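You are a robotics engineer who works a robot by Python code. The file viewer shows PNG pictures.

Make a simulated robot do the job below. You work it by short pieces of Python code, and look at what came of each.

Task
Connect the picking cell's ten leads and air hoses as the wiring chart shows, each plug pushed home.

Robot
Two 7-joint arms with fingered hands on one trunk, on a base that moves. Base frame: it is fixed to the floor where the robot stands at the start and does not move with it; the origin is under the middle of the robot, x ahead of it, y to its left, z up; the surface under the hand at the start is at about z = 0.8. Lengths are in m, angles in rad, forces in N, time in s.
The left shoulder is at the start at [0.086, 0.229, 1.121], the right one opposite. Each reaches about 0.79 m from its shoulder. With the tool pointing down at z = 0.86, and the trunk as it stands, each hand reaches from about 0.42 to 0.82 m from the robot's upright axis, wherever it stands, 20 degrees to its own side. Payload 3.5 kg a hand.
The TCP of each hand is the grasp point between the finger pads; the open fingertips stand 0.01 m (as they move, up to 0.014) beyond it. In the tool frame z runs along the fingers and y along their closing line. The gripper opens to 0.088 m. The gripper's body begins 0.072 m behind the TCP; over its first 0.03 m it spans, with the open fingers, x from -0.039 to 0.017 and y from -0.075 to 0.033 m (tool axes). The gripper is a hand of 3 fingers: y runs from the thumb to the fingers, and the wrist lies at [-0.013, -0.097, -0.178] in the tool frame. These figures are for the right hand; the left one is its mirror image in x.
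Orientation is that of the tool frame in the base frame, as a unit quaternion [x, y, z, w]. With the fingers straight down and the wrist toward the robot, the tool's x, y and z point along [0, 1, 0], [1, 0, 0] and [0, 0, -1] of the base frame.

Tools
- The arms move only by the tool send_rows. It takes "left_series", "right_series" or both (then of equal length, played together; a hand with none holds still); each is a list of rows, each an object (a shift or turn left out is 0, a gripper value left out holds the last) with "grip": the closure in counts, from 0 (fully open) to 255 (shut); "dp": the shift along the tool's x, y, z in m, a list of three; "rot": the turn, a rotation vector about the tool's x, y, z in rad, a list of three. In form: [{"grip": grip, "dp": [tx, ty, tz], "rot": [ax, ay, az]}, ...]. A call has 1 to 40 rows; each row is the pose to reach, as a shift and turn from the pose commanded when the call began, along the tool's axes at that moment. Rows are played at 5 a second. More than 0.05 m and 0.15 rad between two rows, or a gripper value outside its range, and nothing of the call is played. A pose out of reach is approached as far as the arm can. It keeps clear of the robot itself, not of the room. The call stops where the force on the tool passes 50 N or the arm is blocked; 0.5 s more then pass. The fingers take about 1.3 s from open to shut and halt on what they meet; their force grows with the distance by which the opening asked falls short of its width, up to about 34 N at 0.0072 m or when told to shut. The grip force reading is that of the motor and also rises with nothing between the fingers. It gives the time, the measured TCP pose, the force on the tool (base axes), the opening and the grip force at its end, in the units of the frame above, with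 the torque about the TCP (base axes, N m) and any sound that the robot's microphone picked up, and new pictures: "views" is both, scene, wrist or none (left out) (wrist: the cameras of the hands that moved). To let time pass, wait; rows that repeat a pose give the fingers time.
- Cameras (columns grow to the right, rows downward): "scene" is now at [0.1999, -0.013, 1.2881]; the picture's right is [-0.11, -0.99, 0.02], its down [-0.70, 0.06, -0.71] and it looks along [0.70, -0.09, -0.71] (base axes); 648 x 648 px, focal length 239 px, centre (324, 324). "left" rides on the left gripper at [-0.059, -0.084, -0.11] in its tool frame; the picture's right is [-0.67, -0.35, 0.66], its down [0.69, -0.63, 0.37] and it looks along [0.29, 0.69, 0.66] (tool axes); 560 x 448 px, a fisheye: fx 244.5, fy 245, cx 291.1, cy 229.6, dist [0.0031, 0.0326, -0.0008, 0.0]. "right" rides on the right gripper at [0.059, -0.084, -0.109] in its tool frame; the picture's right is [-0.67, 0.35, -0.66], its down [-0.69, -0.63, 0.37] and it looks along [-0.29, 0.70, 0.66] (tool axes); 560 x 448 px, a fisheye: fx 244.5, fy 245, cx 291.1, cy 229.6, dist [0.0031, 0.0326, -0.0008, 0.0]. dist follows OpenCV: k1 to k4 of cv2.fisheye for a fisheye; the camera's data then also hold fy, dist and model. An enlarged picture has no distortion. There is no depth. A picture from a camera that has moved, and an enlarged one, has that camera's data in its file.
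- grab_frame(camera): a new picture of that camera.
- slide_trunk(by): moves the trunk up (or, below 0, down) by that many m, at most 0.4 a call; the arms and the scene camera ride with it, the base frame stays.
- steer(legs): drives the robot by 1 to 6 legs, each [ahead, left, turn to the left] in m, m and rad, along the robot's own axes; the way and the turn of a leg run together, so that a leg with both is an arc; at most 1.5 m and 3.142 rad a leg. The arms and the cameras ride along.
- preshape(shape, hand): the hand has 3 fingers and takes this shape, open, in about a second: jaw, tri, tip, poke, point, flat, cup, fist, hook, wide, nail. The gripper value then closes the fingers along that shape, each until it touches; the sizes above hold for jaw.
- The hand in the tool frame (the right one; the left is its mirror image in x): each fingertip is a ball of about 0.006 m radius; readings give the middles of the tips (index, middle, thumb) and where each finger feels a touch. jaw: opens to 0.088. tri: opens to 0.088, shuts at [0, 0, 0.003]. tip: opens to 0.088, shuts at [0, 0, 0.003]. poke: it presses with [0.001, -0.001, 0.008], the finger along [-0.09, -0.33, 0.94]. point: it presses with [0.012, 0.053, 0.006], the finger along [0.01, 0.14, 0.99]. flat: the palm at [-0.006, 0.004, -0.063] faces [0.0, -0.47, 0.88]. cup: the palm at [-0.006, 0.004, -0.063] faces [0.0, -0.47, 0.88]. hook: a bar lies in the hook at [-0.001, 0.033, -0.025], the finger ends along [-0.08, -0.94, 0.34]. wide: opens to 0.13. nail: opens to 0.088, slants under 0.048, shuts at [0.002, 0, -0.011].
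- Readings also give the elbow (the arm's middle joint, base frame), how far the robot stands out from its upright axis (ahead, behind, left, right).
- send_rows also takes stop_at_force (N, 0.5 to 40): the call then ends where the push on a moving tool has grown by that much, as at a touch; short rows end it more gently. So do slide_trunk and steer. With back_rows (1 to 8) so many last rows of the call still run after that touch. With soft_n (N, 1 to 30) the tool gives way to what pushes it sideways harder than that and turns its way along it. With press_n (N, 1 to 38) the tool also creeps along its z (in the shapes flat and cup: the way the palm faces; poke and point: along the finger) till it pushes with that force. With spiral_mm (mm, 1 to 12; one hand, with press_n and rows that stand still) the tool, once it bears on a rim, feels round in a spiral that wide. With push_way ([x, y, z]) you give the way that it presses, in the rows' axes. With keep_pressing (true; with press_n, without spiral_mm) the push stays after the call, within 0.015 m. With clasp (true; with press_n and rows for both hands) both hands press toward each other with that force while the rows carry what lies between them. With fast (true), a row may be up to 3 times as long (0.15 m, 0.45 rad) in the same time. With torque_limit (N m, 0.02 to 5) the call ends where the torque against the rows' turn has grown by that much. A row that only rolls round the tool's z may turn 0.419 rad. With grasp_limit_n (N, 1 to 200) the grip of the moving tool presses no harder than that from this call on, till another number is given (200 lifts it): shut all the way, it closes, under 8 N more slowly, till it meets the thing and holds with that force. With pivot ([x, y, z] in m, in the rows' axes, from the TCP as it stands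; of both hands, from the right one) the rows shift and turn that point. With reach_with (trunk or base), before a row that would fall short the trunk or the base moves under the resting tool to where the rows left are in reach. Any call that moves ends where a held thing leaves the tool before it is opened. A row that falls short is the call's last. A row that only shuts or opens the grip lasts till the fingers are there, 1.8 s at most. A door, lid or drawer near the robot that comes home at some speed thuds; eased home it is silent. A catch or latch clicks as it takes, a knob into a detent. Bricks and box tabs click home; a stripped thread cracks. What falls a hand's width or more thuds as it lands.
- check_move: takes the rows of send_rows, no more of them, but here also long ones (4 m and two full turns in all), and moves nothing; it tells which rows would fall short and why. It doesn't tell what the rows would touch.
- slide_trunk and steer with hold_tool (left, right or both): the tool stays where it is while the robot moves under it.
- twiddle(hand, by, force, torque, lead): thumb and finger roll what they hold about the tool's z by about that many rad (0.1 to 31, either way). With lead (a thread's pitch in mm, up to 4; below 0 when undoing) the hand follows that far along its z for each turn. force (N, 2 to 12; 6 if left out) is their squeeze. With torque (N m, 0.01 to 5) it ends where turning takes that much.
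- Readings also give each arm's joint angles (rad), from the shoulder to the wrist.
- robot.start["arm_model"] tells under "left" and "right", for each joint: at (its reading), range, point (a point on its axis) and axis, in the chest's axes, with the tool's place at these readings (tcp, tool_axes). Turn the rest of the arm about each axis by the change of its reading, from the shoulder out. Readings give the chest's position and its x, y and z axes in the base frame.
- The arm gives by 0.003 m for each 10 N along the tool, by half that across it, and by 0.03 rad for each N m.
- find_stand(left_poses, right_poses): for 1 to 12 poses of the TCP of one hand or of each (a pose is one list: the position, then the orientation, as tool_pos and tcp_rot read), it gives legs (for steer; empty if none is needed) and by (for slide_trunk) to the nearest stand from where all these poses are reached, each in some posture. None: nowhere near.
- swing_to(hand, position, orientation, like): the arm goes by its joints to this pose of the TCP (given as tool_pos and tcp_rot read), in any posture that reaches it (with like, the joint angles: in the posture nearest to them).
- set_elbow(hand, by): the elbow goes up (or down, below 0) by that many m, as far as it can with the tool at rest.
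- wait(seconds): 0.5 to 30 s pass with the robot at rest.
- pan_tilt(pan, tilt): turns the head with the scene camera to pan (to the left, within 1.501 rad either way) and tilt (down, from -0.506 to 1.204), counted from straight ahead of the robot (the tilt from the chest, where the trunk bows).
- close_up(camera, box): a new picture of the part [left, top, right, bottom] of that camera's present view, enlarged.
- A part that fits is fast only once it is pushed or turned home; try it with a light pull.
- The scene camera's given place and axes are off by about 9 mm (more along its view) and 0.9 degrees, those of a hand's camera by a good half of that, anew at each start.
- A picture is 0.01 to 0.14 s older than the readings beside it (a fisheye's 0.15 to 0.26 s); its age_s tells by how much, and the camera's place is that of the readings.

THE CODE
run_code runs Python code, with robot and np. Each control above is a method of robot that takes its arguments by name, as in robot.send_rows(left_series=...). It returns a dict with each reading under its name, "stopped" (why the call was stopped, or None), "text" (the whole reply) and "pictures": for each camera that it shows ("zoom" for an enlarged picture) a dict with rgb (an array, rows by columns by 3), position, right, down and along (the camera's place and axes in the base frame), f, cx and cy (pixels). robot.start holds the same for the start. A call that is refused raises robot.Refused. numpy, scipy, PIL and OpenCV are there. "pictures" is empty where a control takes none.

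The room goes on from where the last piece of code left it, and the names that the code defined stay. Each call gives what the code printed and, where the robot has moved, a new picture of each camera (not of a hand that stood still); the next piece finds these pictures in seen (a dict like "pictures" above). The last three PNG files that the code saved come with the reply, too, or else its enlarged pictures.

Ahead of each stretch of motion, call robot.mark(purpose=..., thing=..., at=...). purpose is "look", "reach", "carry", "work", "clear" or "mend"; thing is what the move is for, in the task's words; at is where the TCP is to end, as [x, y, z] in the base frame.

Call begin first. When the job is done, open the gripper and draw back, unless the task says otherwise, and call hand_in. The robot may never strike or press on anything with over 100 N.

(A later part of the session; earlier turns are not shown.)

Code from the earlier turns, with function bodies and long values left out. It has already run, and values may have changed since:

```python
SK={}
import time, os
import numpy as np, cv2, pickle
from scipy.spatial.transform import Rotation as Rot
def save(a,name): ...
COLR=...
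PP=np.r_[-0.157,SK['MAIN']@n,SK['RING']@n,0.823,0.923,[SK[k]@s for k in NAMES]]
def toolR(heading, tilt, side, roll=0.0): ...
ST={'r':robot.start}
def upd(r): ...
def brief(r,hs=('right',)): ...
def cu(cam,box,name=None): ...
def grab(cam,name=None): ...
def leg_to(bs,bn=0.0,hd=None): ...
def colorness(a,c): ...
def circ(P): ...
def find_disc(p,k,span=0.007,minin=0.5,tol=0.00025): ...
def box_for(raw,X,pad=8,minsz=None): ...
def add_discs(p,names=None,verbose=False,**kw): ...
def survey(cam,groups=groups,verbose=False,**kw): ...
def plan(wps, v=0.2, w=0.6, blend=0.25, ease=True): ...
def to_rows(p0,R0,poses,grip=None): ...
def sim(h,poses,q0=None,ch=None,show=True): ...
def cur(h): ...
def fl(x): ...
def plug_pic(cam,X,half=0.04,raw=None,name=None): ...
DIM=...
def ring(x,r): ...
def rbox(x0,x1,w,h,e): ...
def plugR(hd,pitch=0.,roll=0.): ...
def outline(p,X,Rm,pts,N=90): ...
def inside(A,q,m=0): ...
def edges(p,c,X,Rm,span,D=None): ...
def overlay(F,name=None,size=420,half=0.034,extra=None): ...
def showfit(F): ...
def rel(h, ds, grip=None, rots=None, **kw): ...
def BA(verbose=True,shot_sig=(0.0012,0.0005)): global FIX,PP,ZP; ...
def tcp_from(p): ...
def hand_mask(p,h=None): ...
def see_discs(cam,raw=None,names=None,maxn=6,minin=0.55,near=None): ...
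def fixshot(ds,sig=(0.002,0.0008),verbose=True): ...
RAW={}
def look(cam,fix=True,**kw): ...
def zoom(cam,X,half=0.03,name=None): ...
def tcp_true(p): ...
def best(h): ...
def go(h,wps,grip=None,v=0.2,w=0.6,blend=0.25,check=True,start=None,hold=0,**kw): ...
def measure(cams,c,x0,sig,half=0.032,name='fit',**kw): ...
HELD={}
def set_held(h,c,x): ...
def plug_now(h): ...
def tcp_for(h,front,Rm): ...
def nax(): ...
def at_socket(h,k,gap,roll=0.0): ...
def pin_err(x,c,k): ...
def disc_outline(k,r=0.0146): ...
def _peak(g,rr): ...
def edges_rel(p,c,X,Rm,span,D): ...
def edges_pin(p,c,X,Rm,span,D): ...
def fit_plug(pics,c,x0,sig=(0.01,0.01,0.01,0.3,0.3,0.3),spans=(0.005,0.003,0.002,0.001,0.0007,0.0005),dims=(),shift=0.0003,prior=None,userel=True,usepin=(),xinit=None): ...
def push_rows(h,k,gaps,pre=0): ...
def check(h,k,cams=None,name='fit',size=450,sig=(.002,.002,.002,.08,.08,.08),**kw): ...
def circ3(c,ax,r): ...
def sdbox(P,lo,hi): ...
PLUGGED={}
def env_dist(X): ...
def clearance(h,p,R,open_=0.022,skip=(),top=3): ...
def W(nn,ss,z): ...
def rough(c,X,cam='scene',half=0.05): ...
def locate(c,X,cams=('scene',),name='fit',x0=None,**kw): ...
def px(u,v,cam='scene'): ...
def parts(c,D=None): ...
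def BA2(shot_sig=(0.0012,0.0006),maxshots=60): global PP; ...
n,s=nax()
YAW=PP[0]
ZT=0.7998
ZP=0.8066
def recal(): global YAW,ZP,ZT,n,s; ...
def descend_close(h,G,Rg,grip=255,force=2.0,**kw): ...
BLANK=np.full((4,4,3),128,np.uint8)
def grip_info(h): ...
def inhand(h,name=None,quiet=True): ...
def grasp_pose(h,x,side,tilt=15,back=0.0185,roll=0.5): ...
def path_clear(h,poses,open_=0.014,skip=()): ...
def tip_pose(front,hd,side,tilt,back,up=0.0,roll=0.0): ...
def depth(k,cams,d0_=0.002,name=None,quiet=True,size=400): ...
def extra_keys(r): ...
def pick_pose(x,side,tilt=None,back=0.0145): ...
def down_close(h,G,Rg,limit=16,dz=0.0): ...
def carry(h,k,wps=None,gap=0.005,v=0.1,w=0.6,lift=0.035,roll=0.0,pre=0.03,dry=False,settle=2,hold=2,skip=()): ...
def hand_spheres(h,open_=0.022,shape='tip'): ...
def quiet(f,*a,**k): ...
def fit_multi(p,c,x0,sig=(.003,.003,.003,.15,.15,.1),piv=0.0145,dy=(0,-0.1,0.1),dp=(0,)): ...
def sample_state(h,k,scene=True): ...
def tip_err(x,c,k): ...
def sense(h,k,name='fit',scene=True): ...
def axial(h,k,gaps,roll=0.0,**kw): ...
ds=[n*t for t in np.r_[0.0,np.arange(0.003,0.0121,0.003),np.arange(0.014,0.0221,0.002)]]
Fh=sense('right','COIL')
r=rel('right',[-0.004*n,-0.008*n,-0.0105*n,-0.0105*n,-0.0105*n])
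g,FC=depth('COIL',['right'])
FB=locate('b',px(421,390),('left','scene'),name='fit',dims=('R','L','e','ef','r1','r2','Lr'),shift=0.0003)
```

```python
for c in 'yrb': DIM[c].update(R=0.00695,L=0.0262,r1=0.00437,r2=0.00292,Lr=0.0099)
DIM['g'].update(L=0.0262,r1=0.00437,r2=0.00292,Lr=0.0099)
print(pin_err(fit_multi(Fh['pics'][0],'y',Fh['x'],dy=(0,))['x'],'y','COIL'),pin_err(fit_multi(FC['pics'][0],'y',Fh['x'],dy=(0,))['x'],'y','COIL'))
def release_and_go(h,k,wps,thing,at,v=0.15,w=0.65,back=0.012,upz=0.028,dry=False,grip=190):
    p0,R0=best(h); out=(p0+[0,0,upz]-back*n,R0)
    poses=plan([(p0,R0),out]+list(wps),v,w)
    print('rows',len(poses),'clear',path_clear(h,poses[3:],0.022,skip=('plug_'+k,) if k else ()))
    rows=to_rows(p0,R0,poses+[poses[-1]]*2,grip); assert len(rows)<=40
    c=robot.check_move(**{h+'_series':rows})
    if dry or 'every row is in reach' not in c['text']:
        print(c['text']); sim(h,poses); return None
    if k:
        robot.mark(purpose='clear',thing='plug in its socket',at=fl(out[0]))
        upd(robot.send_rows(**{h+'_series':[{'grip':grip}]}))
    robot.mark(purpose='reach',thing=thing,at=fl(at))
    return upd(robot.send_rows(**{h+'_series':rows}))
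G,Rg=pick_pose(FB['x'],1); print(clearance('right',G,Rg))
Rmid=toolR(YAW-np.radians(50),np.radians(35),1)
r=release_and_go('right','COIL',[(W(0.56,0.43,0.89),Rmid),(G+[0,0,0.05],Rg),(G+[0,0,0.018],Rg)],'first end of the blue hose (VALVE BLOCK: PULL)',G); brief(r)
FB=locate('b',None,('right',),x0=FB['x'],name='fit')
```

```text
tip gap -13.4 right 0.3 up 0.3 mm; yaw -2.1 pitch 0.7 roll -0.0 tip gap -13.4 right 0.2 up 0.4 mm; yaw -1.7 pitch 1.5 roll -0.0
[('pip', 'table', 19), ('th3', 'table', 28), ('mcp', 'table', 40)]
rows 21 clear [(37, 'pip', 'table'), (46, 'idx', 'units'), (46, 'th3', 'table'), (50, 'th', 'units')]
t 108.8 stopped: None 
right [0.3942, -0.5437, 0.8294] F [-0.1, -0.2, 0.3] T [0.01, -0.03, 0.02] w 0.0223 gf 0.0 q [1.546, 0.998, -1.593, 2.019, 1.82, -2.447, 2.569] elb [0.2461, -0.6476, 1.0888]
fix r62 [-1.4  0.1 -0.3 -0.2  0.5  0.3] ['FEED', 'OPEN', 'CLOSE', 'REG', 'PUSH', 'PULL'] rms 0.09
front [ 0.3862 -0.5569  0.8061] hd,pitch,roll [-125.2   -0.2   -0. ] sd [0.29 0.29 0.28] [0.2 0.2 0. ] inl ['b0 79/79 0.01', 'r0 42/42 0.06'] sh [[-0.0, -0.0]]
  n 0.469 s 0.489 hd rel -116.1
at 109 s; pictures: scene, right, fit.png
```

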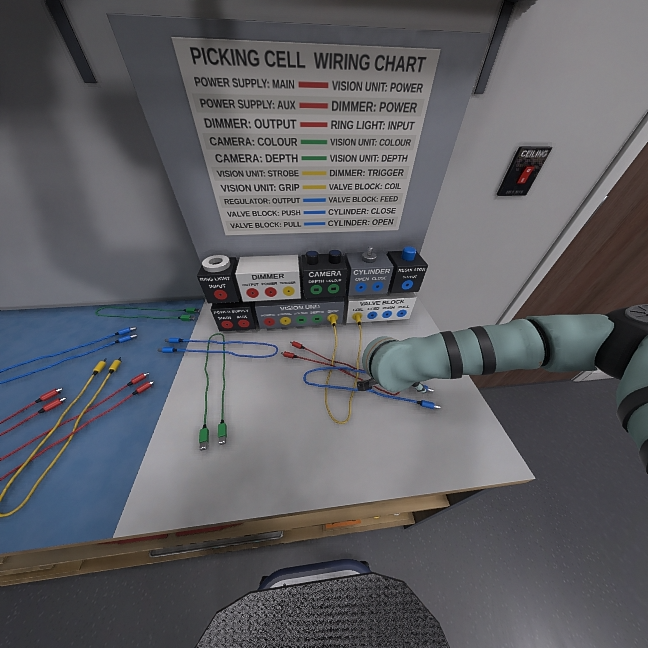

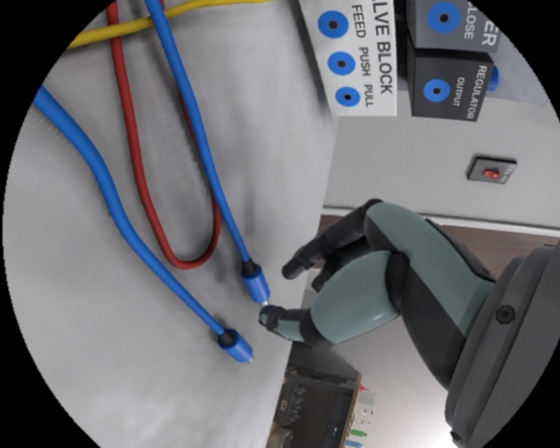

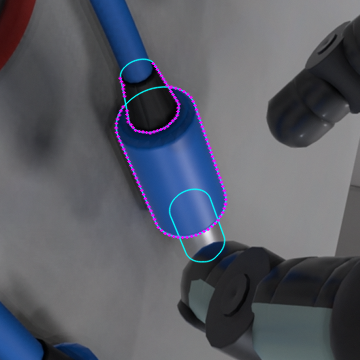

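```python
def pick(h,F,side,tilt=None,limit=16,dz=0.0005,back=0.0145):
    G,Rg=pick_pose(F['x'],side,tilt,back); r=down_close(h,G,Rg,limit,dz)
    quiet(set_held,h,F['c'],F['x']); Fh=inhand(h,'fit'); d=Fh['x']-F['x']; d[3]=(d[3]+np.pi)%(2*np.pi)-np.pi
    print('moved',(d[:3]*1000).round(1),np.degrees(d[3:]).round(1),Fh['inl'],'tcp err',((best(h)[0]-G)*1000).round(1)); grip_info(h)
    ok=r[h+'_gripper_force']>4 and r[h+'_width']>0.004
    return ok
DIM['b']['rc']=0.003
ok=pick('right',FB,1)
if ok:
    robot.mark(purpose='carry',thing='blue hose end to VALVE BLOCK: PULL',at=fl(at_socket('right','PULL',0.005)[0]))
    r=carry('right','PULL',pre=0.04)
    if r: brief(r); Fh=sense('right','PULL'); grip_info('right')
```

```text
moved [ 2.2 -1.2 -0.6] [ 1.2 -1.3  0. ] ['b0 48/49 0.03', 'r0 36/37 0.04'] tcp err [1.6 0.4 0.5]
gf 12.0 w 0.0046 F [1.6, -0.7, 4.3]
   idx tip [-14.9  10.5  -0.3] touch [-13.4  11.9  -4.2]
   mid tip [-35.   -4.6  38.6] touch None
   th tip [-15.2 -12.7   1. ] touch [-15.8  -8.2   1.8]
rows 25 clear [(29, 'idx', 'units'), (29, 'th', 'units'), (35, 'dip', 'units'), (35, 'th2', 'units')] home [('idx', 'units', 10), ('th', 'units', 10), ('dip', 'units', 16), ('th2', 'units', 16)]
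t 116.6 stopped: None 
right [0.5722, -0.602, 0.8387] F [0.4, 0.8, -0.1] T [-0.01, -0.01, -0.02] w 0.0102 gf 7.3 q [1.918, 1.047, -2.457, 1.248, 0.466, 0.689, 0.152] elb [0.2356, -0.6456, 1.1727]
W tip gap 8.4 right 4.9 up 1.0 mm; yaw -7.3 pitch 7.4 roll 0.5 ['b0 42/42 0.02', 'r0 42/42 0.05']
S tip gap 8.3 right 4.5 up 2.2 mm; yaw -5.8 pitch 9.3 roll 0.5 ['b0 19/20 0.08', 'r0 37/38 0.06']
F [0.07, 0.12, -0.54] gf 7.3 tips [[-0.1, 9.7, 2.6], [1.4, -10.9, 2.0]] {}
gf 7.3 w 0.0102 F [0.4, 0.8, -0.1]
   idx tip [-14.9  10.1   2.3] touch [-15.1   7.    1.6]
   mid tip [-32.9  -3.8  50. ] touch None
   th tip [-14.4 -10.5   1.7] touch [-13.2  -6.3   2.2]
at 123 s; pictures: scene, right, fit.png
```

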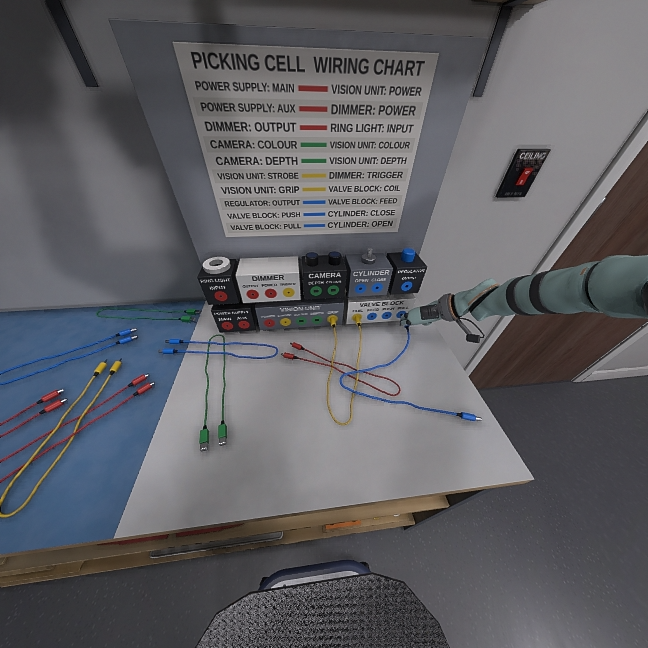

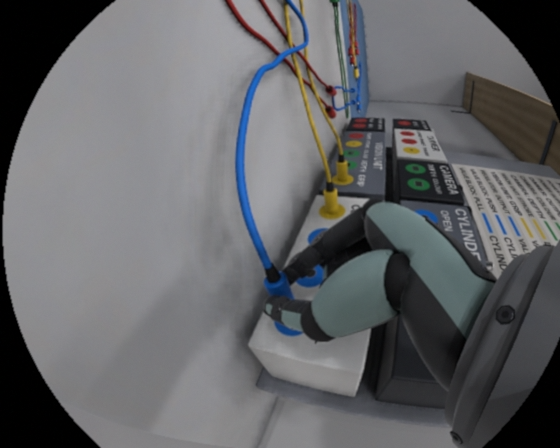

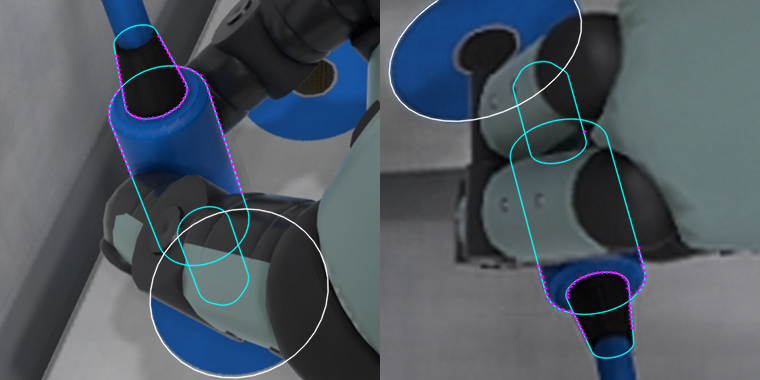

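```python
def align(h,k,gap=0.0018,roll=0.0):
    p0,R0=best(h); pe,Re=at_socket(h,k,gap,roll)
    ang=Rot.from_matrix(R0.T@Re).magnitude(); N=int(max(2,np.ceil(ang/0.05),np.ceil(np.linalg.norm(pe-p0)/0.005)))
    rv=Rot.from_matrix(R0.T@Re).as_rotvec(); poses=[(p0+(pe-p0)*u,R0@Rot.from_rotvec(rv*u).as_matrix()) for u in np.arange(1,N+1)/N]
    print('home clear',clearance(h,*at_socket(h,k,-DIM[COLR[k]]['Lp'],roll),0.014,top=3))
    return upd(robot.send_rows(**{h+'_series':to_rows(p0,R0,poses+[poses[-1]]*2)}))
robot.mark(purpose='work',thing='push the blue hose end into VALVE BLOCK: PULL',at=fl(at_socket('right','PULL',-0.014)[0]))
r=align('right','PULL',0.0025); print(r['clock'])
Fh=sense('right','PULL'); print(robot.grab_frame(camera='scene')['text'][-100:])
```

```text
home clear [('th', 'units', 7), ('idx', 'units', 9), ('th2', 'units', 11)]
124.5
W tip gap 2.0 right 1.1 up 3.4 mm; yaw -0.4 pitch 8.4 roll -0.3 ['b0 40/40 0.01', 'r0 43/43 0.03']
S tip gap 2.2 right 3.0 up 1.2 mm; yaw -4.6 pitch 5.4 roll -0.3 ['b0 31/48 0.19', 'r0 39/39 0.07']
F [0.06, 0.25, 0.26] gf 7.1 tips [[0.9, 10.7, 3.7], [2.3, -11.5, 2.7]] {}
taken
at 132 s; pictures: scene, right, fit.png
```

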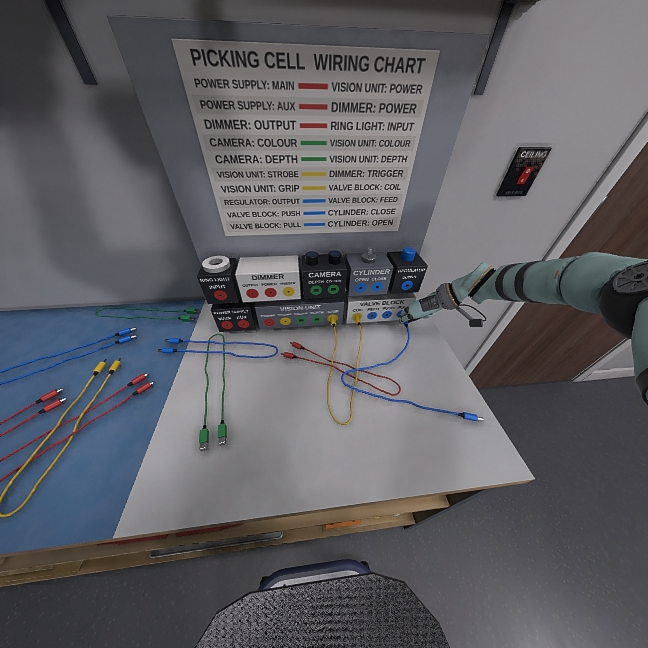

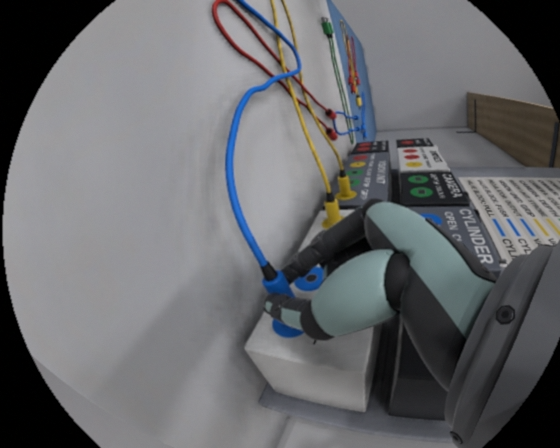

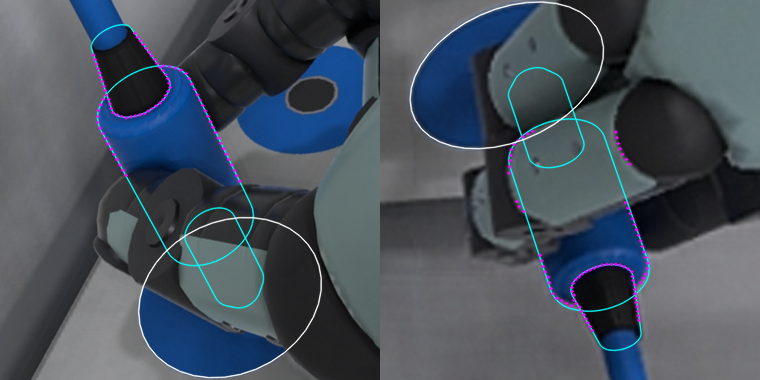

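```python
x0=Fh['x'].copy(); t0=time.time()
ps=[quiet(zoom,'right',x0[:3]-0.011*n,0.028) for i in range(5)]; print('pics',time.time()-t0)
for p in ps:
    t0=time.time(); F_=fit_multi(p,'b',x0,dy=(0,)); print(pin_err(F_['x'],'b','PULL'),F_['inl'],p['position'],round(time.time()-t0,2))
save(BLANK,'b')
```

```text
pics 28.23606014251709
tip gap 2.2 right 0.2 up 4.8 mm; yaw -0.5 pitch 11.7 roll -0.3 ['b0 40/40 0.01', 'r0 43/43 0.01'] [ 0.4705 -0.6821  0.9067] 0.52
tip gap 2.3 right 0.2 up 4.9 mm; yaw -0.6 pitch 11.7 roll -0.3 ['b0 40/40 0.01', 'r0 43/43 0.02'] [ 0.4705 -0.6821  0.9067] 0.48
tip gap 2.3 right 0.3 up 4.9 mm; yaw -0.6 pitch 11.8 roll -0.3 ['b0 40/40 0.01', 'r0 43/43 0.01'] [ 0.4705 -0.6821  0.9067] 0.49
tip gap 2.3 right 0.3 up 4.9 mm; yaw -0.6 pitch 11.8 roll -0.3 ['b0 40/40 0.01', 'r0 43/43 0.01'] [ 0.4705 -0.6821  0.9067] 0.47
tip gap 2.3 right 0.2 up 4.9 mm; yaw -0.5 pitch 11.8 roll -0.3 ['b0 40/40 0.01', 'r0 43/43 0.01'] [ 0.4705 -0.6821  0.9067] 0.46
at 135 s; pictures: none, as the robot has not moved
```

```python
def pivot_of(h,x):
    p0,R0=best(h); a=plugR(*x[3:6])[:,0]; c=p0+R0@np.array([0,0,0.003]); return float((x[:3]-c)@a)
def enter_rows(h,k,x,steps):
    # steps: (tip gap, share of the plug's present tilt that is left)
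    c=COLR[k]; Lp=DIM[c]['Lp']; a0=plugR(*x[3:6])[:,0]; b=pivot_of(h,x); c0=x[:3]-b*a0; ds=[]
    for g,u in steps:
        a=u*a0+(1-u)*n; a/=np.linalg.norm(a); ds.append(SK[k]-g*n-(Lp+b)*a-c0)
    return ds
x=F_['x']; quiet(set_held,'right','b',x)
ds=enter_rows('right','PULL',x,[(0.0018,1),(0.0008,1),(-0.0012,1),(-0.0028,0.9),(-0.004,0.6),(-0.0052,0.25),(-0.0062,0),(-0.0062,0),(-0.0062,0)])
r=rel('right',ds,stop_at_force=6); print(r['stopped'],r['clock'])
Fh=sense('right','PULL',scene=False)
```

```text
None 139.6
W tip gap -4.6 right 0.5 up 0.6 mm; yaw 1.1 pitch 2.4 roll -0.3 ['b0 41/41 0.01', 'r0 39/39 0.04']
F [-2.6, -0.14, -0.68] gf 16.2 tips [[0.3, 9.6, 4.0], [1.2, -10.8, 1.9]] {}
at 140 s; pictures: scene, right, fit.png
```

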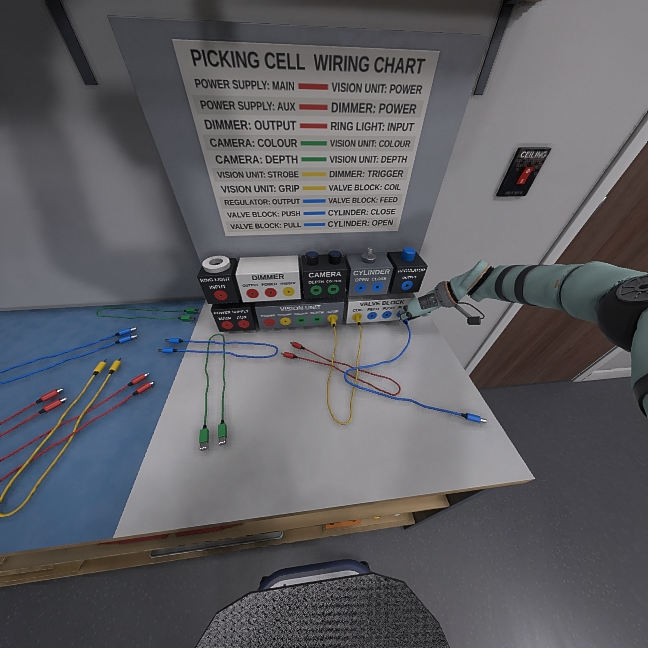

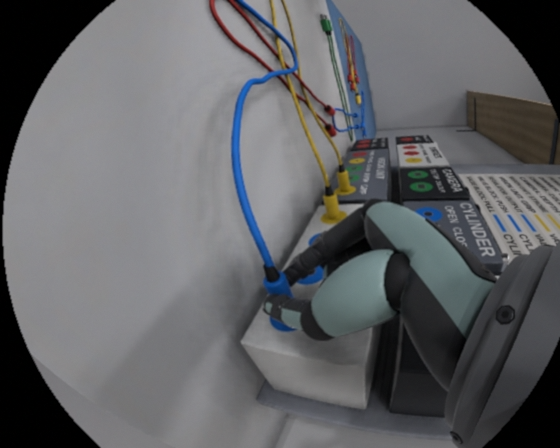

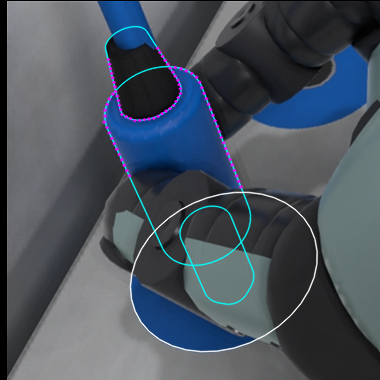

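```python
def push_home(h,k,x,force=13,limit=28,extra=0.012):
    rem=DIM[COLR[k]]['Lp']+tip_err(x,COLR[k],k)[0]
    a0=plugR(*x[3:6])[:,0]; b=pivot_of(h,x)+DIM[COLR[k]]['Lp']; lat=0.6*b*(a0-(a0@n)*n)
    ts=np.r_[0.0005,np.arange(0.003,rem+0.002,0.003)]; ts=np.r_[ts,np.arange(ts[-1]+0.002,rem+extra,0.002)]
    r=rel(h,[lat*min(1,(i+1)/2)+n*t for i,t in enumerate(ts)],stop_at_force=force,grasp_limit_n=limit)
    print((r['stopped'] or 'no stop')[:70],'F',r[h+'_ft_force'],'gf',r[h+'_gripper_force'],extra_keys(r)); return r
r=push_home('right','PULL',Fh['x'])
g,F_=depth('PULL',['right'],name='fit'); quiet(set_held,'right','b',F_['x']); grip_info('right')
```

```text
stopped in row 8 (right hand): the force on the tool changed by as muc F [-6.4, 0.8, -0.9] gf 27.6 {'heard': 'snap'}
PULL shoulder gap 0.1 mm +-0.30 ['b0 36/36 0.02', 'r0 41/42 0.07']
gf 27.6 w 0.0064 F [-6.4, 0.8, -0.9]
   idx tip [-14.    9.6   1.2] touch [-13.9   6.8   2.1]
   mid tip [-30.8  -4.9  51. ] touch None
   th tip [-13.7  -9.5   2.1] touch [-13.4  -6.2   2.8]
at 142 s; pictures: scene, right, fit.png
```

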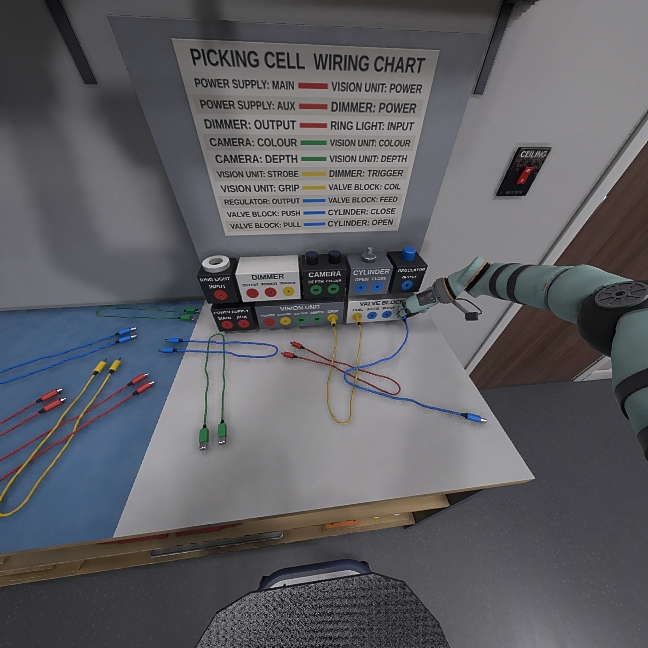

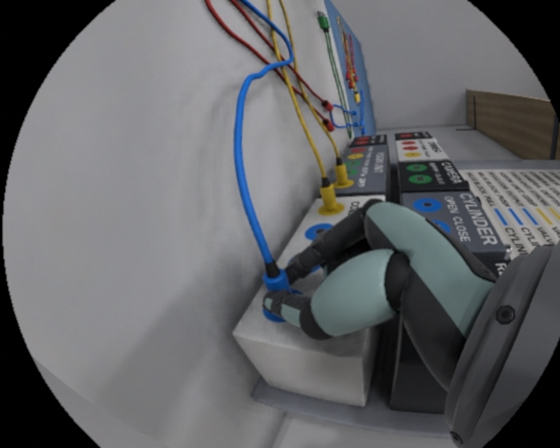

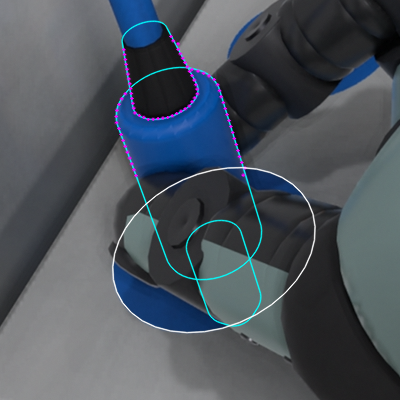

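```python
PLUGGED['PULL']='B3a'
def tug(h):
    r=ST['r']; f=-np.array(r[h+'_ft_force'])@n; d=(f+3.0)/2100
    r=rel(h,[-d*0.6*n,-d*n,-d*n,-d*n]); print('tug %.1f N'%(np.array(r[h+'_mean force'])@n),extra_keys(r)); return r
tug('right'); g,F_=depth('PULL',['right'])
PARK_R=(W(0.46,0.53,0.98),toolR(YAW-np.radians(10),np.radians(30),1))
r=release_and_go('right','PULL',[PARK_R],'room for the other hand',PARK_R[0]); brief(r)
FR=locate('r',px(297,346),('left','scene'),name=None); FRb=locate('r',px(289,356),('left','scene'),name=None)
save(np.vstack([overlay(FR,size=300),overlay(FRb,size=300)]),'fit')
G,Rg=pick_pose(FR['x'],-1); print(clearance('left',G,Rg))
poses=plan([best('left'),(G-0.05*n+[0,0,0.2],Rg),(G+[0,0,0.02],Rg)]); q,_,_=sim('left',poses)
pe,Re=tip_pose(SK['V_POW'],YAW,-1,35,0.03); sim('left',plan([(G+[0,0,0.02],Rg),(pe,Re)]),q0=q)
p0,R0=best('left'); print(robot.check_move(left_series=to_rows(p0,R0,poses))['text'])
```

```text
tug 1.5 N {}
PULL shoulder gap -0.4 mm +-0.30 ['b0 39/39 0.05', 'r0 41/41 0.02']
rows 11 clear [(72, 'th', 'units'), (73, 'idx', 'units'), (76, 'th2', 'units'), (77, 'dip', 'units')]
t 147.2 stopped: None 
right [0.3704, -0.5956, 0.9813] F [-0.2, 0.9, -1.0] T [0.01, -0.03, 0.03] w 0.0257 gf 0.0 q [2.384, 2.0, -2.213, 2.159, -1.269, 0.782, 1.702] elb [-0.0133, -0.7341, 1.179]
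fix s70 [ 0.1  0.3 -0.  -0.2 -0.  -0. ] ['D_TRIG', 'C_DEP', 'D_POW', 'D_OUT', 'V_COL', 'V_STR', 'V_DEP', 'V_POW'] rms 0.17
fix l70 [ 0.4 -1.3  0.3 -0.7  1.   0.3] ['C_COL', 'C_DEP', 'D_TRIG', 'OPEN', 'CLOSE', 'V_DEP', 'V_GRIP', 'V_COL', 'COIL', 'FEED'] rms 0.34
front [ 0.6032 -0.284   0.805 ] hd,pitch,roll [45.6 -1.6 -0. ] sd [0.4  0.22 0.53] [0.2 0.3 0. ] inl ['b0 45/78 0.20', 'r0 44/44 0.07', 'b1 55/78 0.12', 'r1 32/45 0.06'] sh [[0.2, 0.1], [-0.0, -0.0]]
  n 0.640 s 0.185 hd rel 54.7
front [ 0.5733 -0.2555  0.8051] hd,pitch,roll [57.6 -2.  -0. ] sd [0.37 0.22 0.53] [0.2 0.4 0. ] inl ['b0 44/78 0.22', 'r0 45/45 0.05', 'b1 51/78 0.11', 'r1 42/47 0.05'] sh [[0.2, 0.2], [-0.0, -0.1]]
  n 0.606 s 0.162 hd rel 66.6
[('pip', 'table', 19), ('th3', 'table', 28), ('pip', 'units', 39)]
0 [ 2.79  0.6  -1.42  0.92  2.7  -2.34  1.79] elb [ 0.24 -0.04  1.38] 0.0 0.0
4 [ 2.45  0.71 -1.28  1.45  2.26 -2.09  1.66] elb [0.32 0.   1.32] 0.0 0.001
8 [ 2.12  0.68 -1.32  1.67  1.78 -1.89  1.43] elb [0.38 0.   1.23] 0.0 0.0
12 [ 1.82  0.57 -1.43  1.61  1.31 -1.67  1.24] elb [ 0.4  -0.    1.13] 0.0 0.0
16 [ 1.61  0.44 -1.49  1.38  1.01 -1.45  1.16] elb [ 0.4  -0.02  1.06] 0.0 0.0
0 [ 1.6   0.46 -1.48  1.4   0.99 -1.42  1.12] elb [ 0.4  -0.02  1.05] 0.0 0.0
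4 [ 1.56  0.71 -1.47  1.51  0.93 -0.87  0.52] elb [0.4  0.06 1.07] 0.0 0.0
8 [ 1.59  0.84 -1.57  1.37  1.8  -0.43 -0.83] elb [0.39 0.09 1.09] 0.0 0.0
9 [ 1.55  0.84 -1.49  1.35  1.86 -0.49 -0.92] elb [0.39 0.1  1.08] 0.0 0.0
every row is in reach
left fingertips at the last pose, as now bent (base frame): [[0.625, -0.332, 0.825], [0.634, -0.324, 0.832], [0.556, -0.26, 0.828]]
at 147 s; pictures: scene, right, fit.png
```

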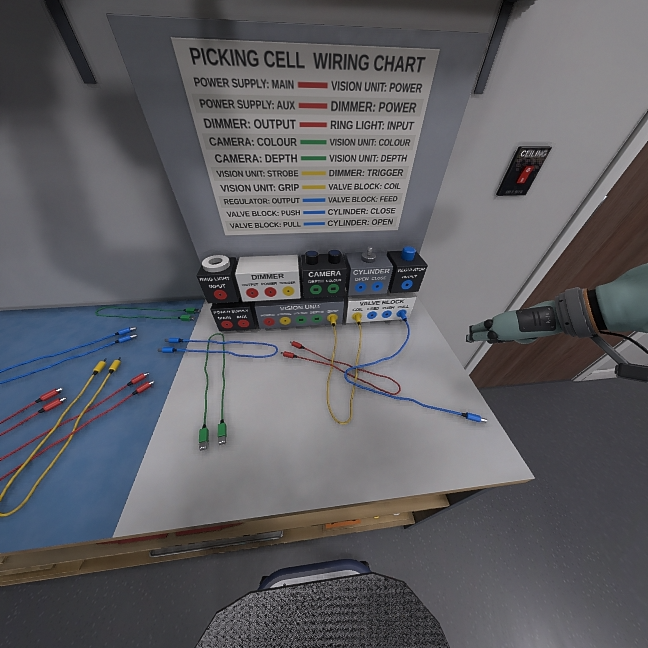

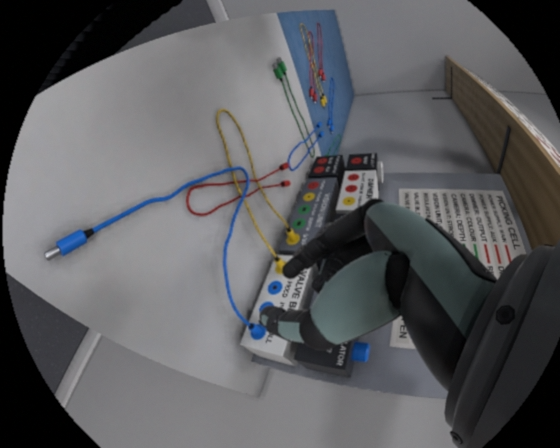

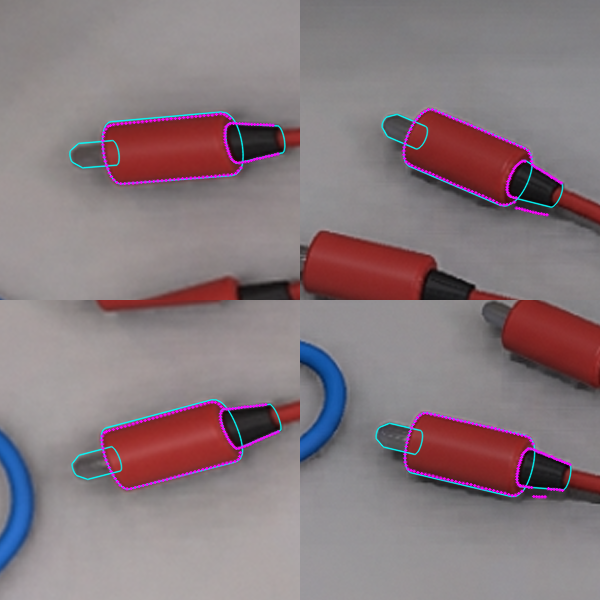

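```python
Ds=[]
for F_ in(FR,FRb):
    Ft=fit_plug(F_['pics'],'r',F_['x'],sig=(.003,.003,.003,.1,.03,1),dims=('R','L','e','ef','r1','r2','Lr'),shift=0.0002); showfit(Ft); print({k:round(float(v),5) for k,v in Ft['D'].items()}); Ds.append(Ft)
DIM['r']['R']=0.00645
FR=Ds[0]; TILT=38
G,Rg=pick_pose(FR['x'],-1)
robot.mark(purpose='reach',thing='first plug of the red lead (VISION UNIT: POWER)',at=fl(G))
st=best('left')
r=upd(robot.preshape(shape='tip',hand='left'))
r=go('left',[(G-0.05*n+[0,0,0.2],Rg),(G+[0,0,0.06],Rg),(G+[0,0,0.022],Rg)],grip=(0,190,0.2,0.7),start=st,hold=2); brief(r,('left',)); print(r['left_fingertips'])
raw=look('left',maxn=8); print(tcp_true(raw)[0],G+[0,0,0.022])
```

```text
front [ 0.6023 -0.2836  0.8066] hd,pitch,roll [46.8  0.4 -0. ] sd [0.45 0.2  0.69] [0.3 0.5 0. ] inl ['b0 78/78 0.06', 'r0 45/46 0.07', 'b1 78/78 0.05', 'r1 33/45 0.10'] sh [[0.0, 0.0], [-0.0, -0.0]]
{'R': 0.00667, 'L': 0.02599, 'rp': 0.00275, 'Lp': 0.0095, 'e': 0.00108, 'r1': 0.00434, 'r2': 0.00298, 'Lr': 0.0099, 'ef': 0.00087, 'tp': 0.002}
front [ 0.5722 -0.2551  0.8071] hd,pitch,roll [58.8  0.2 -0. ] sd [0.41 0.19 0.69] [0.3 0.5 0. ] inl ['b0 76/77 0.05', 'r0 46/46 0.04', 'b1 78/78 0.04', 'r1 43/47 0.05'] sh [[0.0, 0.0], [-0.0, -0.0]]
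{'R': 0.00665, 'L': 0.02606, 'rp': 0.00275, 'Lp': 0.0095, 'e': 0.0012, 'r1': 0.00435, 'r2': 0.00299, 'Lr': 0.00983, 'ef': 0.00096, 'tp': 0.002}
t 152.8 stopped: None 
left [0.5894, -0.2951, 0.8329] F [0.3, 0.3, -0.1] T [0.0, -0.02, -0.02] w 0.0213 gf 0.2 q [1.66, 0.431, -1.553, 1.401, 1.026, -1.503, 1.241] elb [0.3948, -0.0304, 1.069]
[[-0.0005, 0.0166, 0.0028], [0.0077, -0.0024, -0.039], [0.0, -0.0176, 0.0023]]
fix l72 [ 0.8  1.2 -1.3  0.3 -1.9  0.9] ['V_DEP', 'C_DEP', 'V_GRIP', 'C_COL', 'D_OUT', 'V_POW', 'COIL', 'FEED'] rms 0.37
[ 0.5904 -0.2961  0.831 ] [ 0.5915 -0.2958  0.8311]
at 153 s; pictures: scene, left, 761_zoom.png, 762_zoom.png, 763_zoom.png
```

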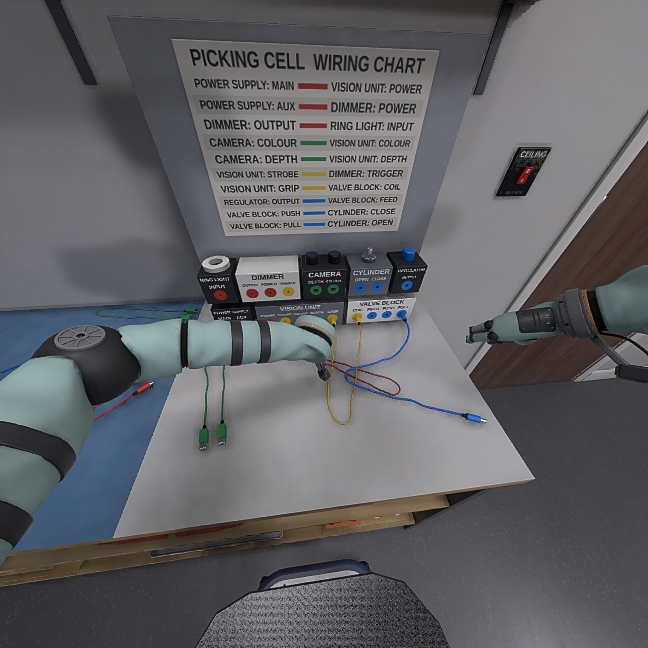

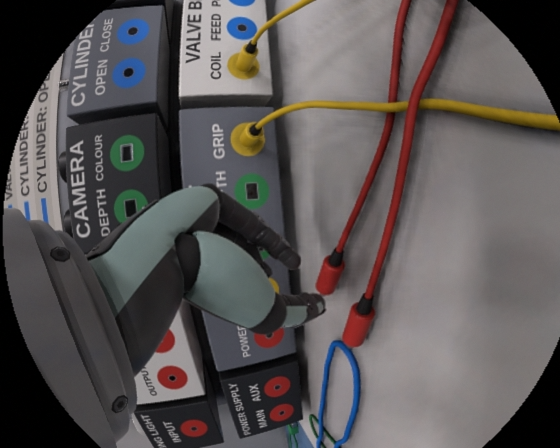

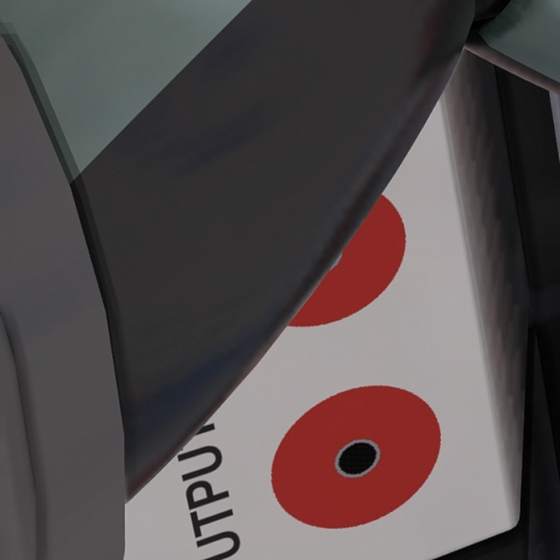

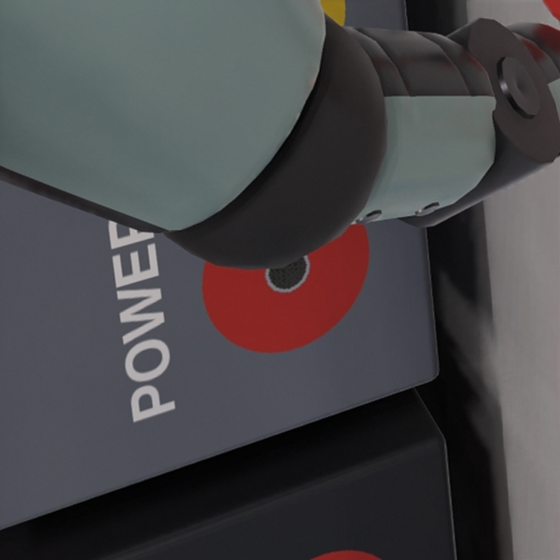

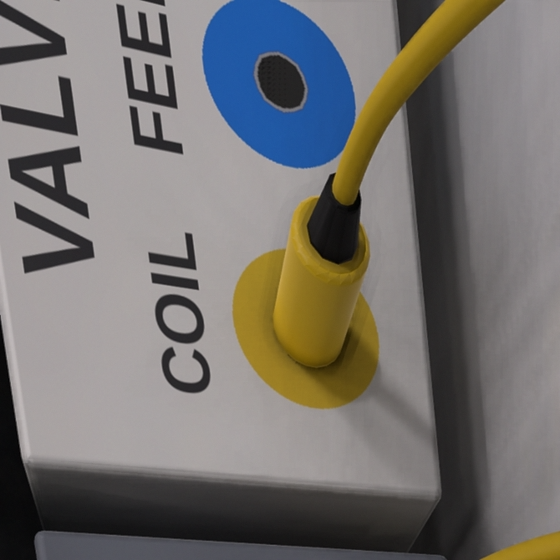

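```python
DIM['r']['R']=0.00695
recal()
x0=FR['x'].copy(); x0[2]=ZP
for x0_ in (x0,np.r_[Ds[1]['x'][:2],ZP,Ds[1]['x'][3:]]):
    p=quiet(zoom,'left',x0_[:3]-0.011*plugR(*x0_[3:])[:,0],0.03)
    Ft=fit_plug([p],'r',x0_,sig=(.003,.003,.0001,.1,.005,1),dims=('R','L','e','ef','r1','r2','Lr'),shift=0.0001); showfit(Ft); print({k:round(float(v),5) for k,v in Ft['D'].items()})
overlay(Ft,'fit'); print(ZP,ZT)
g,F_=depth('COIL',['left']); g,F_=depth('V_GRIP',['left'])
```

```text
scene [18.9 -1.4  3.3 -5.6 -8.8 -0.8] +- [0.4 0.8 0.7 0.5 0.5 0.6]
left [-1.8  5.8 -5.  -1.8 -4.   2.1] +- [1.1 1.  0.9 0.7 0.5 0.6]
right [ 8.3  9.6  1.3  0.1 -8.5  0.2] +- [0.9 0.3 0.5 0.6 0.2 0.4]
panel [-0.1589  0.6979  0.8381  0.0106] +- [0.0009 0.0004 0.0007 0.0006] rms 0.2593363059045507 shot rms [0.61 0.87 0.76 0.81 0.57 0.57]
right mount [ 0.0589 -0.084  -0.1089] sd [0.8 0.6 1.  0.8 1.3 1.1] 34
left mount [-0.0582 -0.0839 -0.1089] sd [0.4 0.7 1.2 1.1 1.8 1.8] 4
front [ 0.6013 -0.2843  0.8081] hd,pitch,roll [47.   0.3 -0. ] sd [0.46 0.4  0.1 ] [0.3 0.3 0. ] inl ['b0 69/70 0.02', 'r0 45/45 0.04'] sh [[0.0, -0.0]]
{'R': 0.00686, 'L': 0.02558, 'rp': 0.00275, 'Lp': 0.0095, 'e': 0.00143, 'r1': 0.00432, 'r2': 0.00279, 'Lr': 0.00997, 'ef': 0.00027, 'tp': 0.002}
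front [ 0.5719 -0.256   0.8081] hd,pitch,roll [58.9  0.2  0. ] sd [0.35 0.44 0.1 ] [0.3 0.3 0. ] inl ['b0 73/74 0.02', 'r0 39/39 0.03'] sh [[0.0, -0.0]]
{'R': 0.00688, 'L': 0.02571, 'rp': 0.00275, 'Lp': 0.0095, 'e': 0.00152, 'r1': 0.00431, 'r2': 0.00285, 'Lr': 0.0099, 'ef': 0.0003, 'tp': 0.002}
0.8080538859369283 0.8012538859369283
COIL shoulder gap -0.2 mm +-0.32 ['b0 63/66 0.06', 'r0 45/46 0.07']
V_GRIP shoulder gap 0.2 mm +-0.45 ['b0 56/77 0.07', 'r0 40/42 0.05']
at 153 s; pictures: fit.png
```

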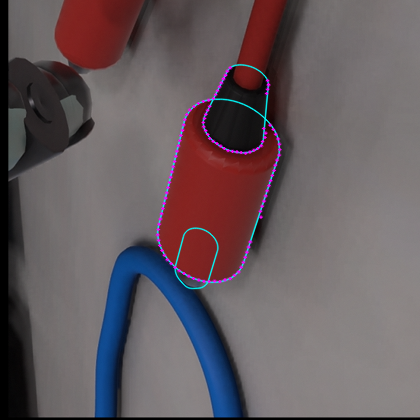

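```python
ZP=PP[3]-0.0305; ZT=ZP-0.0068
DIM['r'].update(R=0.00693,L=0.026)
x0=FR['x'].copy(); x0[2]=ZP
FR=locate('r',None,('left',),x0=x0,name=None)
ok=pick('left',FR,-1)
if ok:
    robot.mark(purpose='carry',thing='red plug to VISION UNIT: POWER',at=fl(at_socket('left','V_POW',0.004)[0]))
    r=carry('left','V_POW',gap=0.004,pre=0.025)
    if r: brief(r,('left',)); Fh=sense('left','V_POW'); grip_info('left')
```

```text
front [ 0.6029 -0.2838  0.8073] hd,pitch,roll [47.   0.3 -0. ] sd [0.29 0.31 0.28] [0.2 0.2 0. ] inl ['b0 69/70 0.02', 'r0 45/45 0.04'] sh [[0.0, -0.0]]
  n 0.640 s 0.185 hd rel 56.1
moved [ 1.3 -1.5 -0.3] [ 0.4 -0.4 -0. ] ['b0 39/41 0.03', 'r0 45/45 0.03'] tcp err [0.6 0.7 1.4]
gf 15.8 w 0.0085 F [0.3, -1.1, 0.8]
   idx tip [-13.9  -8.8   2.2] touch [-14.  -6.   2.]
   mid tip [-37.    5.1  44.3] touch None
   th tip [-13.5  11.2   3.1] touch [-13.7   7.2   2.6]
rows 16 clear [(21, 'idx', 'units'), (21, 'th', 'units'), (27, 'th2', 'units'), (28, 'dip', 'units')] home [('th', 'units', 7), ('idx', 'units', 8), ('th2', 'units', 14), ('dip', 'units', 15)]
t 160.1 stopped: None 
left [0.6415, -0.2257, 0.8417] F [-0.9, 0.3, -0.4] T [0.0, -0.01, -0.02] w 0.0081 gf 16.1 q [2.037, 0.686, -2.365, 1.384, 1.131, 0.25, -0.049] elb [0.3901, 0.0241, 1.1816]
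W tip gap 5.1 right -0.6 up 2.1 mm; yaw 0.8 pitch 4.3 roll -0.0 ['b0 41/41 0.02', 'r0 42/43 0.07']
S tip gap 4.9 right -0.1 up 2.3 mm; yaw 0.8 pitch 5.0 roll -0.0 ['b0 25/66 0.51', 'r0 31/44 0.17']
F [-0.01, -0.16, -0.04] gf 16.1 tips [[-0.3, 10.5, 2.6], [0.4, -9.6, 2.0]] {}
gf 16.1 w 0.0081 F [-0.9, 0.3, -0.4]
   idx tip [-13.   -9.6   2. ] touch [-12.   -7.4   1.9]
   mid tip [-36.1   2.8  50.3] touch None
   th tip [-12.3  10.5   2.9] touch [-12.3   6.3   2. ]
at 165 s; pictures: scene, left, fit.png
```

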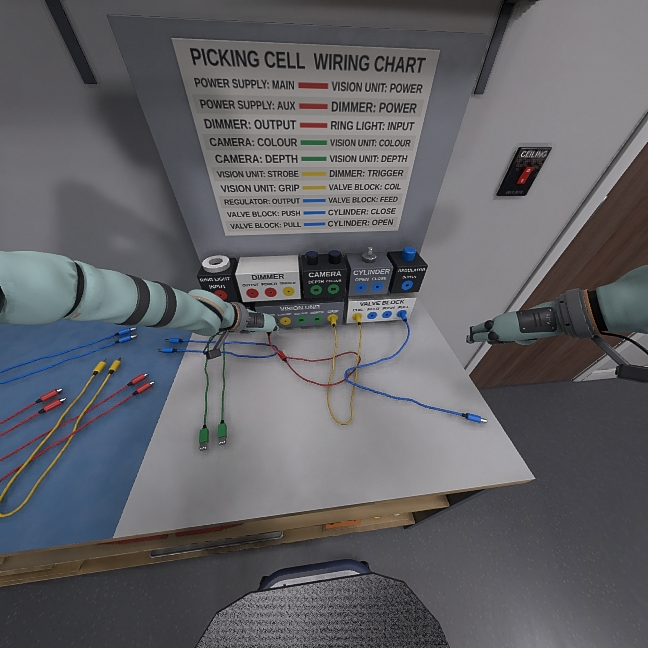

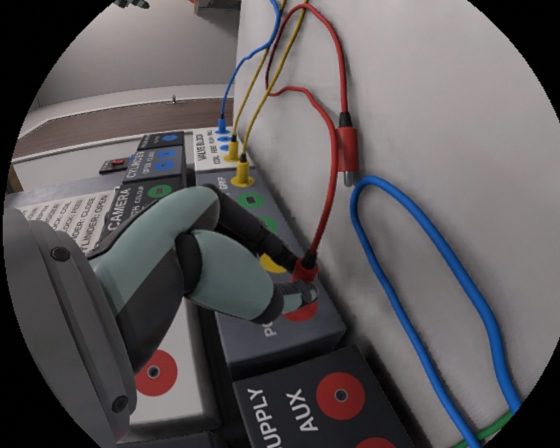

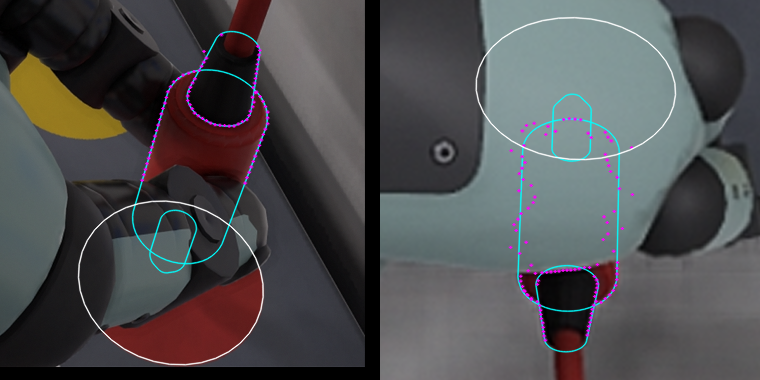

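```python
def fresh(h,k,x0=None):
    c=HELD[h]['c']; x0=quiet(plug_now,h) if x0 is None else x0
    F=fit_multi(quiet(zoom,h,x0[:3]-0.011*n,0.028),c,x0); quiet(set_held,h,c,F['x']); print('  ',pin_err(F['x'],c,k),F['inl']); return F
def enter(h,k,F=None,deep=0.0058,force=5.5):
    F=F or fresh(h,k); x=F['x']; g=tip_err(x,COLR[k],k)[0]
    steps=[(max(0.002,0.55*g),1),(0.0012,1),(-0.0010,1),(-0.0026,0.85),(-0.0038,0.5),(-0.0048,0.2),(-deep,0),(-deep,0),(-deep,0)]
    r=rel(h,enter_rows(h,k,x,steps),stop_at_force=force); print('enter:',(r['stopped'] or 'no stop')[:60],'F',r.get(h+'_mean force',r[h+'_ft_force']),'gf',r[h+'_gripper_force'],extra_keys(r))
    x0=x.copy(); x0[:3]=SK[k]-n*(DIM[COLR[k]]['Lp']-0.003); x0[3]=YAW+0.3*(x[3]-YAW); x0[4]*=0.3
    c=COLR[k]; p=quiet(zoom,h,x0[:3]-0.011*n,0.028)
    F=max([fit_multi(p,c,x0,dy=(0,)),fit_multi(p,c,quiet(plug_now,h),dy=(0,-0.15,0.15))],key=lambda F:F['score'])
    quiet(set_held,h,c,F['x']); print('  ',pin_err(F['x'],c,k),F['inl']); overlay(F,'fit',size=380,half=0.028,extra=[disc_outline(k)])
    e=tip_err(F['x'],c,k); return F,(e[0]<-0.0022 and np.hypot(e[1],e[2])<0.0016)
def insert(h,k,thing,F=None,**kw):
    robot.mark(purpose='work',thing=thing,at=fl(at_socket(h,k,-DIM[COLR[k]]['Lp'])[0]))
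    F,ok=enter(h,k,F)
    if not ok: print('NOT IN'); return F,False
    r=push_home(h,k,F['x'],**kw)
    g,F_=depth(k,[h],name='fit'); quiet(set_held,h,COLR[k],F_['x'])
    return F_,(g<0.0008 and 'heard' in r)
Fh,ok=insert('left','V_POW','push the red plug into VISION UNIT: POWER'); print(ok)
```

```text
tip gap 5.1 right -0.5 up 2.5 mm; yaw 0.8 pitch 5.1 roll -0.0 ['b0 41/41 0.02', 'r0 43/43 0.06']
enter: no stop F [-5.13, -0.02, -0.48] gf 16.4 {}
   tip gap -2.2 right -0.7 up 0.6 mm; yaw 5.6 pitch 2.5 roll -0.0 ['b0 40/40 0.02', 'r0 40/40 0.04']
stopped in row 8 (left hand): the force on the tool changed by as much F [-7.9, 2.4, 2.1] gf 28.2 {'heard': 'snap'}
V_POW shoulder gap 0.8 mm +-0.31 ['b0 38/38 0.04', 'r0 44/44 0.06']
False
at 169 s; pictures: scene, left, fit.png
```

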